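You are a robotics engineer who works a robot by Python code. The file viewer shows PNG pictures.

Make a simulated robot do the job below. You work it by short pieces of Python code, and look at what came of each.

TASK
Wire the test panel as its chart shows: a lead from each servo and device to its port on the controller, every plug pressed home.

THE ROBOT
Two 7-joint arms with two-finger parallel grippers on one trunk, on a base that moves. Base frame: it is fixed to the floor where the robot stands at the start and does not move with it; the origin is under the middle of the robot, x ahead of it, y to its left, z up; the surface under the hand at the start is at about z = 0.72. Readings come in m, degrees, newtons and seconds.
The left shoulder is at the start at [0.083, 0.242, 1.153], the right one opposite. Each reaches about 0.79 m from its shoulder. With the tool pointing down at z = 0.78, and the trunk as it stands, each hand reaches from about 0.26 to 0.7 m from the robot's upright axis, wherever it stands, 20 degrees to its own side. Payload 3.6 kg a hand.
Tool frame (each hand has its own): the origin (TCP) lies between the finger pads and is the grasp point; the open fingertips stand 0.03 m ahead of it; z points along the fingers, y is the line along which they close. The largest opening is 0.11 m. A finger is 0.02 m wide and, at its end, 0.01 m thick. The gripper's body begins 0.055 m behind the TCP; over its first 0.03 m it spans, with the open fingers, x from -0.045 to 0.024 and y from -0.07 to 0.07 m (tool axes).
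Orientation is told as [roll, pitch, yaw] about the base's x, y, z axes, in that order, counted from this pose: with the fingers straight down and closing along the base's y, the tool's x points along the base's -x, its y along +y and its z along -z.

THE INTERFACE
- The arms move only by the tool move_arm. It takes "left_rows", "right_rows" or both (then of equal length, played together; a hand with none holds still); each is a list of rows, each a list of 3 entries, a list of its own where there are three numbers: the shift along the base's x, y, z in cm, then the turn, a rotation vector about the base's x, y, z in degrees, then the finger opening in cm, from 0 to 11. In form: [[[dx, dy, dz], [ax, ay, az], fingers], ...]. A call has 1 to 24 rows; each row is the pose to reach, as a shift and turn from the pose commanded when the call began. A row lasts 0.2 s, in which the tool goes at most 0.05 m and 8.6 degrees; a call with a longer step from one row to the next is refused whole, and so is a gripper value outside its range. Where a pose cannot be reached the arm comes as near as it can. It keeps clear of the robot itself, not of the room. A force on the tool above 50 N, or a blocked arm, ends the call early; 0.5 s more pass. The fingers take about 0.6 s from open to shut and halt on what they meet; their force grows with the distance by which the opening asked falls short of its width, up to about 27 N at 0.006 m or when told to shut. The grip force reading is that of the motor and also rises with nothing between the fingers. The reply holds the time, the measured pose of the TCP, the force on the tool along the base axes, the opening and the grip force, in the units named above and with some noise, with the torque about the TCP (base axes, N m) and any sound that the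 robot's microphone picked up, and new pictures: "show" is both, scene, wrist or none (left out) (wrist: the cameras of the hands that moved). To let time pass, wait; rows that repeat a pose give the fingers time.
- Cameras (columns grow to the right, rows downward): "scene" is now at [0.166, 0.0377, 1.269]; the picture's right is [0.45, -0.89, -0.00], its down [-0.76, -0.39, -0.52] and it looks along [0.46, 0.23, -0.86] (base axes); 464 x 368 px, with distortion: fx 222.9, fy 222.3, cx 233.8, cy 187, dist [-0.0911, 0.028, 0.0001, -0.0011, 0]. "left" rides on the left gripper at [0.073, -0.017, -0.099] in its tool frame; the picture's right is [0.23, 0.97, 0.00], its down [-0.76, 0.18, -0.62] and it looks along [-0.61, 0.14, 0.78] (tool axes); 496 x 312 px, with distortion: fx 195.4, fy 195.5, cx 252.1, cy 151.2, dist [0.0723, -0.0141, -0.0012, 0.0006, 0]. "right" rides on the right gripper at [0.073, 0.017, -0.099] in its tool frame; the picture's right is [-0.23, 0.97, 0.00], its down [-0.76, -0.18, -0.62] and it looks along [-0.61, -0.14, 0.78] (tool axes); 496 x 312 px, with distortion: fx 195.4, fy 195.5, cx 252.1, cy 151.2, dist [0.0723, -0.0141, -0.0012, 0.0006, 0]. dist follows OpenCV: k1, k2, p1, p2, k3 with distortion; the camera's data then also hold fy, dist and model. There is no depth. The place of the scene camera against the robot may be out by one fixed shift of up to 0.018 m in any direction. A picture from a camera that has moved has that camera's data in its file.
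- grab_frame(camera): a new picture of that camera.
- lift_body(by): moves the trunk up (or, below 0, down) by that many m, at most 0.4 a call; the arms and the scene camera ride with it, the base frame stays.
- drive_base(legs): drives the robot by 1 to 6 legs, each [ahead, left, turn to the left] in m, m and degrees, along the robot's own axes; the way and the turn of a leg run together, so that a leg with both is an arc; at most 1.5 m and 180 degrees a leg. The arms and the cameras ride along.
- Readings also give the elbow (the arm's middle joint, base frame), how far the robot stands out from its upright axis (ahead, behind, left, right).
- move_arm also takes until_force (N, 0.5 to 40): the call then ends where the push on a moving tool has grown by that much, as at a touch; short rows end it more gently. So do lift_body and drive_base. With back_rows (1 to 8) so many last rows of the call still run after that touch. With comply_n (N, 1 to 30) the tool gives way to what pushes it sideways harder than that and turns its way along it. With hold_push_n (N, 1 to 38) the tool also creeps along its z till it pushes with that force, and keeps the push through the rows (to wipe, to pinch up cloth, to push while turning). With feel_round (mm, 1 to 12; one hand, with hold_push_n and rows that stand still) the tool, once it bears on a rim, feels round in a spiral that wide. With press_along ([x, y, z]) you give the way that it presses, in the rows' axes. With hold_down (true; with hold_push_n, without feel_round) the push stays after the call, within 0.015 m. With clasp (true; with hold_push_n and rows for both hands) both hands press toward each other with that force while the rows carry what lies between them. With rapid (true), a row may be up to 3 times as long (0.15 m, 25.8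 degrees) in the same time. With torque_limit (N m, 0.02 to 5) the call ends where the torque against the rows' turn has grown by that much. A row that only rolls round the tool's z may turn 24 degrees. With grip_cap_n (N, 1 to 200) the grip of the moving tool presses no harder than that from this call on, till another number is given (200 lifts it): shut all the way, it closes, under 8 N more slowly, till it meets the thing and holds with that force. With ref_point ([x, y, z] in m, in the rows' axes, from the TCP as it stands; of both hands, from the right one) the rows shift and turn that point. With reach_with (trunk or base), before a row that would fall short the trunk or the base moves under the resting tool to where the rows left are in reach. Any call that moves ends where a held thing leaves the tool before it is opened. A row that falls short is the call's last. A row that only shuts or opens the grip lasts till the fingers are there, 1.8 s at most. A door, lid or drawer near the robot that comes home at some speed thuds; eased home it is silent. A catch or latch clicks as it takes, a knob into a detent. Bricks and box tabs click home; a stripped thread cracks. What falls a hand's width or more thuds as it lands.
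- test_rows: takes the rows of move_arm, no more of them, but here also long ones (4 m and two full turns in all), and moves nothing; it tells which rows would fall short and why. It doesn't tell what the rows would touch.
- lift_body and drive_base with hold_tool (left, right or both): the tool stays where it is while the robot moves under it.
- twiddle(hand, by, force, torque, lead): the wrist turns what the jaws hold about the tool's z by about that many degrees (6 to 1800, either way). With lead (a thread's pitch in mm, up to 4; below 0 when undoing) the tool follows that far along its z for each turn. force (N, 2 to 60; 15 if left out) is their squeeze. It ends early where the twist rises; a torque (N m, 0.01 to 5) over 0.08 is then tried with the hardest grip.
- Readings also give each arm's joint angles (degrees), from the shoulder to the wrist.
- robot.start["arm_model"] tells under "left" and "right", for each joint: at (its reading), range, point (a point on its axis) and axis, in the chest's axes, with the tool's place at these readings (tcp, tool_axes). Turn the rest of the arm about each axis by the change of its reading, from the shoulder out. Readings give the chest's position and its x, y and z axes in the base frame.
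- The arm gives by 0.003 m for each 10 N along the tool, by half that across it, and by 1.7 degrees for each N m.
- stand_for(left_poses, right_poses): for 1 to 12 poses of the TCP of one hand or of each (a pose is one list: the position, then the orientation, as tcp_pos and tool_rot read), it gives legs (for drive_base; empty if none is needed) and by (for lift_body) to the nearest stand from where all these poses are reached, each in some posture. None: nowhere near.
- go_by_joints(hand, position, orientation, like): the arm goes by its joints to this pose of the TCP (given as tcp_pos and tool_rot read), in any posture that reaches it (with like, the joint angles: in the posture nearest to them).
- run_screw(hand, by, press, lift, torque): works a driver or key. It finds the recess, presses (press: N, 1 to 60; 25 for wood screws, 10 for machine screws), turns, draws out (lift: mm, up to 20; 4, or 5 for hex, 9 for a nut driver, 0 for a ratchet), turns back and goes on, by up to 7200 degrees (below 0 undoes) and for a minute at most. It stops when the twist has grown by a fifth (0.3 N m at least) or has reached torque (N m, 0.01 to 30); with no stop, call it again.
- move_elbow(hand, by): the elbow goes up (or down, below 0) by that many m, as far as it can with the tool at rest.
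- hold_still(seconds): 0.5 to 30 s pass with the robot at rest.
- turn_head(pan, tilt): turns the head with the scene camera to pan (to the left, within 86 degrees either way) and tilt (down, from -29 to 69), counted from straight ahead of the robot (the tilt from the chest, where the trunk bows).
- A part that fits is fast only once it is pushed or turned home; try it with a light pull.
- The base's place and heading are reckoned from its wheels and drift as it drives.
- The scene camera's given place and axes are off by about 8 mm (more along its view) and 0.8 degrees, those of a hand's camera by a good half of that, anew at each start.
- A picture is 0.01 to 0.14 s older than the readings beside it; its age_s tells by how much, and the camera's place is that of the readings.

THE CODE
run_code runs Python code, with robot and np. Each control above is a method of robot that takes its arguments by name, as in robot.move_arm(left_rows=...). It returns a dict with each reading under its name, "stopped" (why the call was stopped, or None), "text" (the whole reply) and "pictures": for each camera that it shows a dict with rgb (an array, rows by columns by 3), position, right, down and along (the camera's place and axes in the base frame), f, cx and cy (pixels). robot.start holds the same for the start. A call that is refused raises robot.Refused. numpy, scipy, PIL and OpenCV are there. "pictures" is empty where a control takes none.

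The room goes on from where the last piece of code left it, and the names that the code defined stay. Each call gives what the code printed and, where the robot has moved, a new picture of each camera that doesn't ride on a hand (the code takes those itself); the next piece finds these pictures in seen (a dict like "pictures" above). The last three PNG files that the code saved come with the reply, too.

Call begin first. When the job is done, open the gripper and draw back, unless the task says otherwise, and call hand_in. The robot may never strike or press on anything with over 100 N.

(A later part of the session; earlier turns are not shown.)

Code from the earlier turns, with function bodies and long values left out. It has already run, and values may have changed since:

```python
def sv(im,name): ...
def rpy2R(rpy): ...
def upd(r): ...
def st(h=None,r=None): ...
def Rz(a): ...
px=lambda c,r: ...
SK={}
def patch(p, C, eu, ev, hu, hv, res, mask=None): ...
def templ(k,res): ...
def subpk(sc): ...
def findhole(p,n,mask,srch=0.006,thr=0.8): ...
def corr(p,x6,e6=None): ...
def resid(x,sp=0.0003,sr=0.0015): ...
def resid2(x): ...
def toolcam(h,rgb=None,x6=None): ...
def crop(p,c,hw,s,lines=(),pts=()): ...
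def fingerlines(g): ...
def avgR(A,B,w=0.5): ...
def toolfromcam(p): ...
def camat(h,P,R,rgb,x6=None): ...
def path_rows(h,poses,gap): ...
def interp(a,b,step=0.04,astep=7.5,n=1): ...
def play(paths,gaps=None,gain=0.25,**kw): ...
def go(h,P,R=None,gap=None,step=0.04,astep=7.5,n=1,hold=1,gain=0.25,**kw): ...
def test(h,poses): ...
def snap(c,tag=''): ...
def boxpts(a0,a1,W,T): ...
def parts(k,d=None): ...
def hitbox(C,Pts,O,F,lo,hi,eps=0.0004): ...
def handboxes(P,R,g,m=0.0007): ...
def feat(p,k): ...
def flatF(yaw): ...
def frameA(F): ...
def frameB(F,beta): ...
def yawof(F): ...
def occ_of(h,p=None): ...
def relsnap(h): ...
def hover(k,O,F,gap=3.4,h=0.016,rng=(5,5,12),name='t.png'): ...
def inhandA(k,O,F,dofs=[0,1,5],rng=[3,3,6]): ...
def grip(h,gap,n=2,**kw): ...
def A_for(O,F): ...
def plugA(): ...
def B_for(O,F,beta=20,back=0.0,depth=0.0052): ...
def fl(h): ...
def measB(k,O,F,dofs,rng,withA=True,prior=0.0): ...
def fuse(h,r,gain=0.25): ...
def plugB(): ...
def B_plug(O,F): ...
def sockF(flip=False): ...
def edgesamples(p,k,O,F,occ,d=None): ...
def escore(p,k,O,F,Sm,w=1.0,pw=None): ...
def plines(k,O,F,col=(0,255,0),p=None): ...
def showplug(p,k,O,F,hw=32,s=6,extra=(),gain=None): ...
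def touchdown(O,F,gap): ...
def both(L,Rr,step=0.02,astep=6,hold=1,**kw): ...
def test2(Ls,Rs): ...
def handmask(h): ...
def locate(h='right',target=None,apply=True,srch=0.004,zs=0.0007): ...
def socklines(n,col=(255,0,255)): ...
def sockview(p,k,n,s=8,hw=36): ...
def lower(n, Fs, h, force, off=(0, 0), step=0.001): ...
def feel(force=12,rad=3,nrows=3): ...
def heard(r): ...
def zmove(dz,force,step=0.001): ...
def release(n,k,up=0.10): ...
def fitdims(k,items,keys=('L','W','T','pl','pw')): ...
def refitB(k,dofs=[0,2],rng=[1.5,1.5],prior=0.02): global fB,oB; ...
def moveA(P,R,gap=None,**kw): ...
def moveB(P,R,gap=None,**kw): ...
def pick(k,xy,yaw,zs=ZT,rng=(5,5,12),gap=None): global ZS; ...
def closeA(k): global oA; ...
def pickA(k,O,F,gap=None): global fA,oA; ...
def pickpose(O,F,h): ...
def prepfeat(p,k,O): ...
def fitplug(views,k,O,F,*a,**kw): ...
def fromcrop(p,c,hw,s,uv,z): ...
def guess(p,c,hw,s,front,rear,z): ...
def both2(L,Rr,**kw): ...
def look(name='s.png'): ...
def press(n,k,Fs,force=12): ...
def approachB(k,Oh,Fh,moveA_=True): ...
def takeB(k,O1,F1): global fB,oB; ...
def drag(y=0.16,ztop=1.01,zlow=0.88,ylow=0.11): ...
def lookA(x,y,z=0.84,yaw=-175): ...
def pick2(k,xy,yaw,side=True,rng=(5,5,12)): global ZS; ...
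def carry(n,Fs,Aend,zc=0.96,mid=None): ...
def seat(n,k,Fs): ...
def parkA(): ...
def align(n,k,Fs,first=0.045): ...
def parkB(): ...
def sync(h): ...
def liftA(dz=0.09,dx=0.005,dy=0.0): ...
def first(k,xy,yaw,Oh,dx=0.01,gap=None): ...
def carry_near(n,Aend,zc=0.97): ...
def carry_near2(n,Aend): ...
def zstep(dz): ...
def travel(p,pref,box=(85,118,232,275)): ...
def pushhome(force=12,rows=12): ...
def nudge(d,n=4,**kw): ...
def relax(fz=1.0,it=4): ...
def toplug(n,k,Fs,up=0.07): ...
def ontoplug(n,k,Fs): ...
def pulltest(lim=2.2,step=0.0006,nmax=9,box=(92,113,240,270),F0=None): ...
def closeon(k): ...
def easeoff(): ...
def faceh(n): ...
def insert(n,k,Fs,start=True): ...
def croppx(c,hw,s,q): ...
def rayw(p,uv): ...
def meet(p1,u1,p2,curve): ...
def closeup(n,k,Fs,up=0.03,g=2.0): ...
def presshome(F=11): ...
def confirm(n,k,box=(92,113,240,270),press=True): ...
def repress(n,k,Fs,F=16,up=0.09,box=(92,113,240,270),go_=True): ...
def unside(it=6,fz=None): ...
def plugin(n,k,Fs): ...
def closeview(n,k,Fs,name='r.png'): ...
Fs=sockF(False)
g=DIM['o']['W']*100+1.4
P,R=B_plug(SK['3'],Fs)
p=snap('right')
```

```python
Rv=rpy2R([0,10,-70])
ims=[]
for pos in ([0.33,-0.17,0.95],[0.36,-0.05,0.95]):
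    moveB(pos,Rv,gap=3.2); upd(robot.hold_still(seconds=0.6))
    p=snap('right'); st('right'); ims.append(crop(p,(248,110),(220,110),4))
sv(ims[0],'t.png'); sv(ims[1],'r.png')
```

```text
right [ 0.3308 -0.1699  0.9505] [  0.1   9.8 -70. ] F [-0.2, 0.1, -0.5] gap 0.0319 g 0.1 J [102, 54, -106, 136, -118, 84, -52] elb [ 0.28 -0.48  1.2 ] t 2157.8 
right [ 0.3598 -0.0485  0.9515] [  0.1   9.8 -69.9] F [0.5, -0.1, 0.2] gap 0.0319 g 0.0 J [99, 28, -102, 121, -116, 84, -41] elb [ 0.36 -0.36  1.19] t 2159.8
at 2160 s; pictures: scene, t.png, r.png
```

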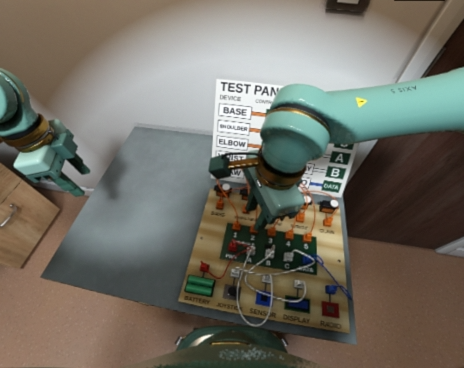

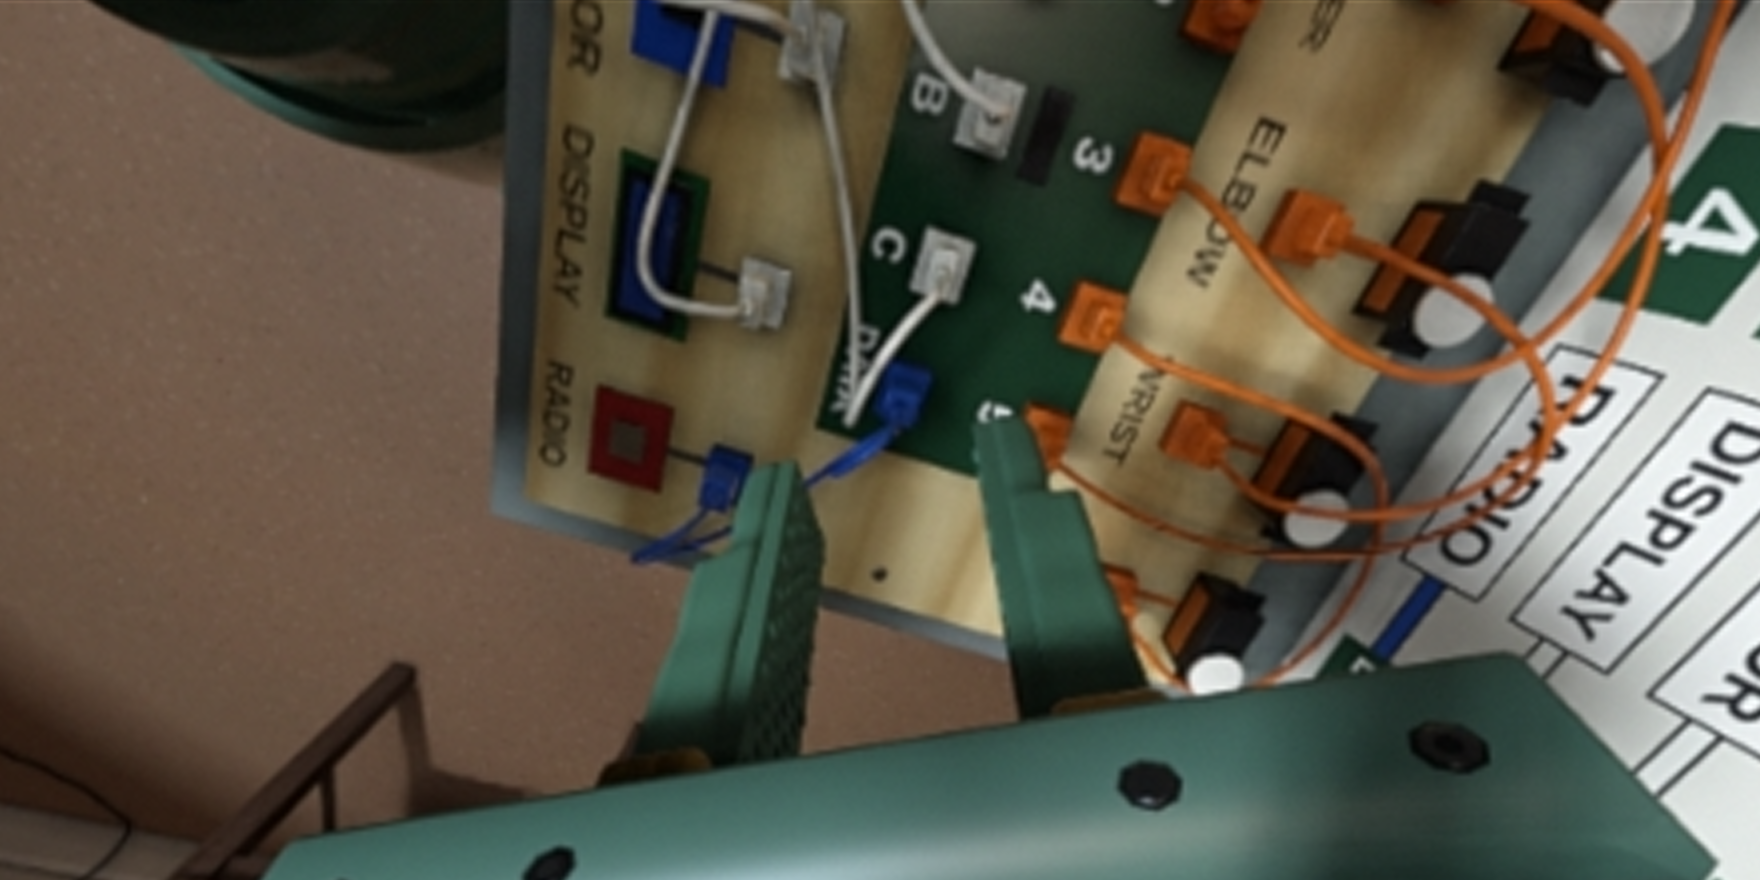

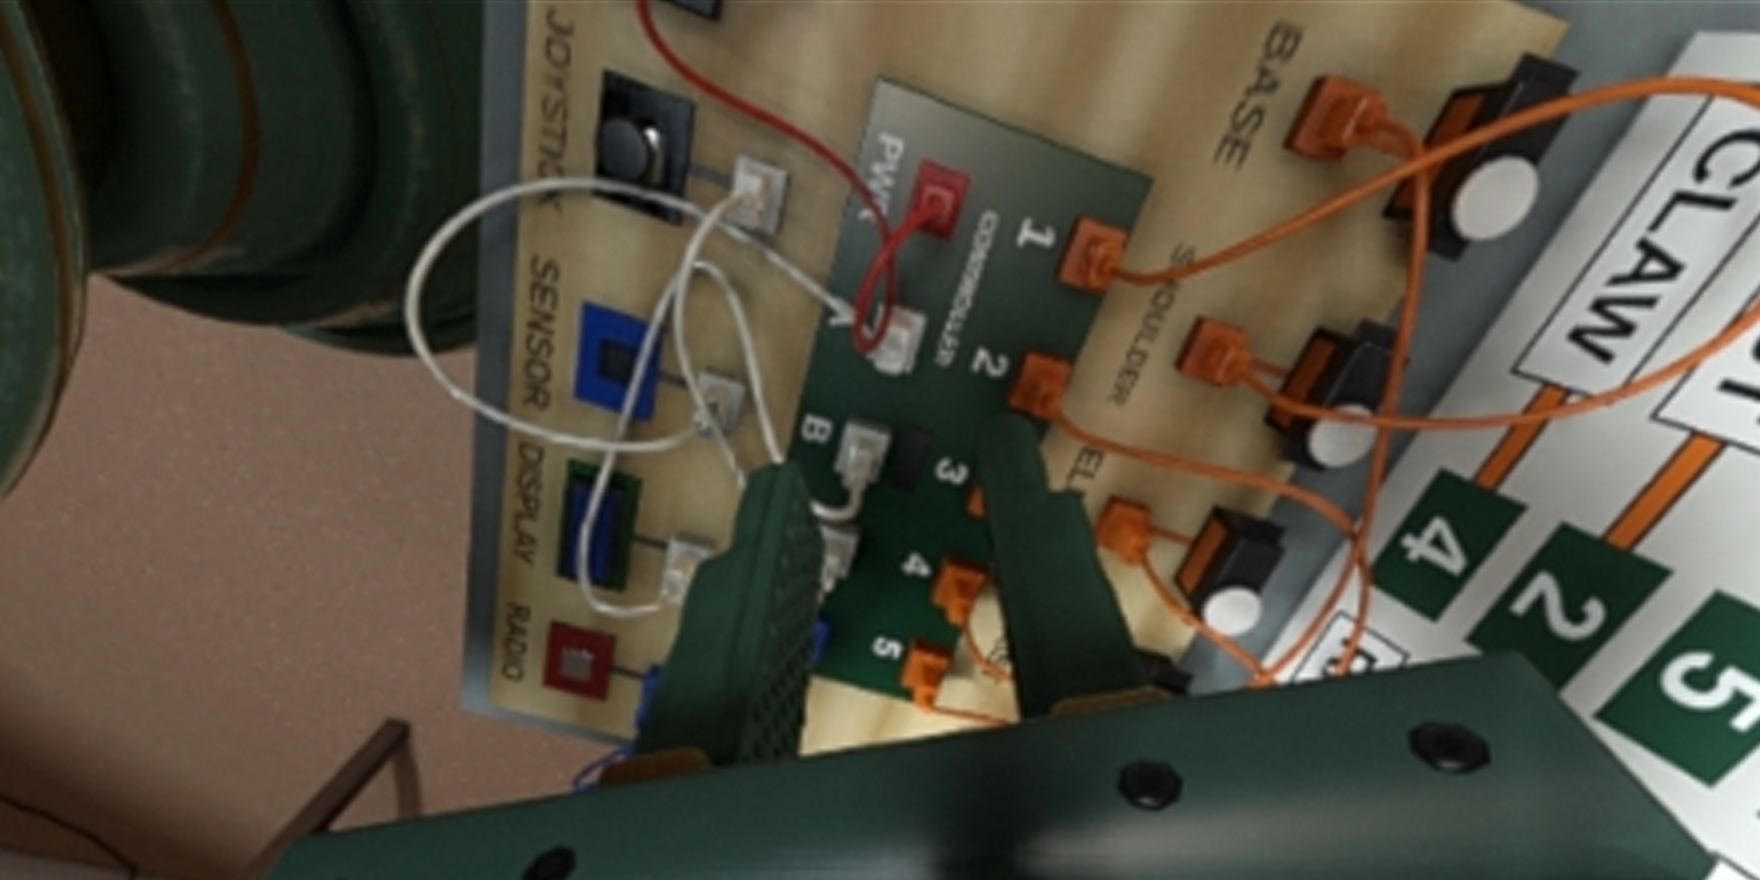

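```python
parkB()
r=upd(robot.move_arm(left_rows=[[[0,0,0],[0,0,0],9]]*4,right_rows=[[[0,0,0],[0,0,0],9]]*4))
r=upd(robot.hold_still(seconds=2)); print(heard(r)); st('right'); st('left'); ps=look()
```

```text
[]
right [ 0.4186 -0.3173  0.9606] [  0.    9.8 -70.3] F [0.6, 0.5, 0.2] gap 0.0901 g 0.0 J [107, 69, -109, 114, -108, 90, -94] elb [ 0.21 -0.53  1.2 ] t 2165.2 
left [0.4393 0.3319 0.9508] [  0.   -4.9 -80. ] F [0.5, 0.4, 0.4] gap 0.0897 g 0.0 J [90, 69, -89, 112, 117, -96, -8] elb [0.21 0.52 1.17] t 2165.2
at 2165 s; pictures: scene, s.png
```

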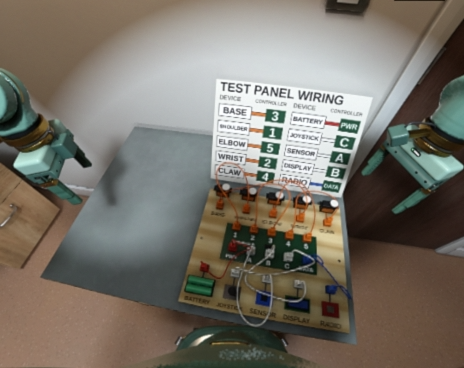

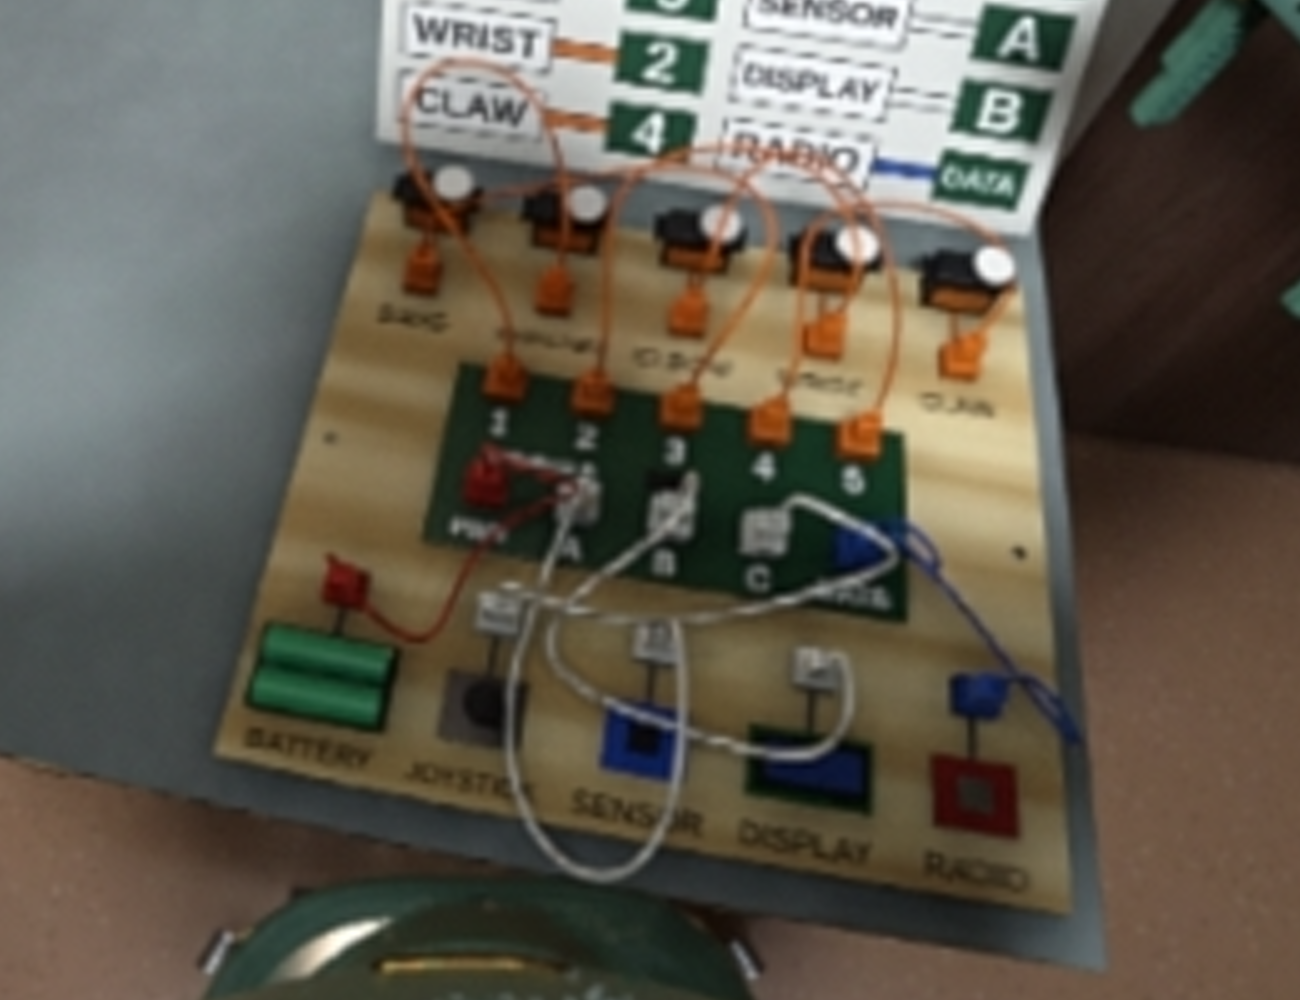

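Request:
hand_in()

```text
Handed in.
```

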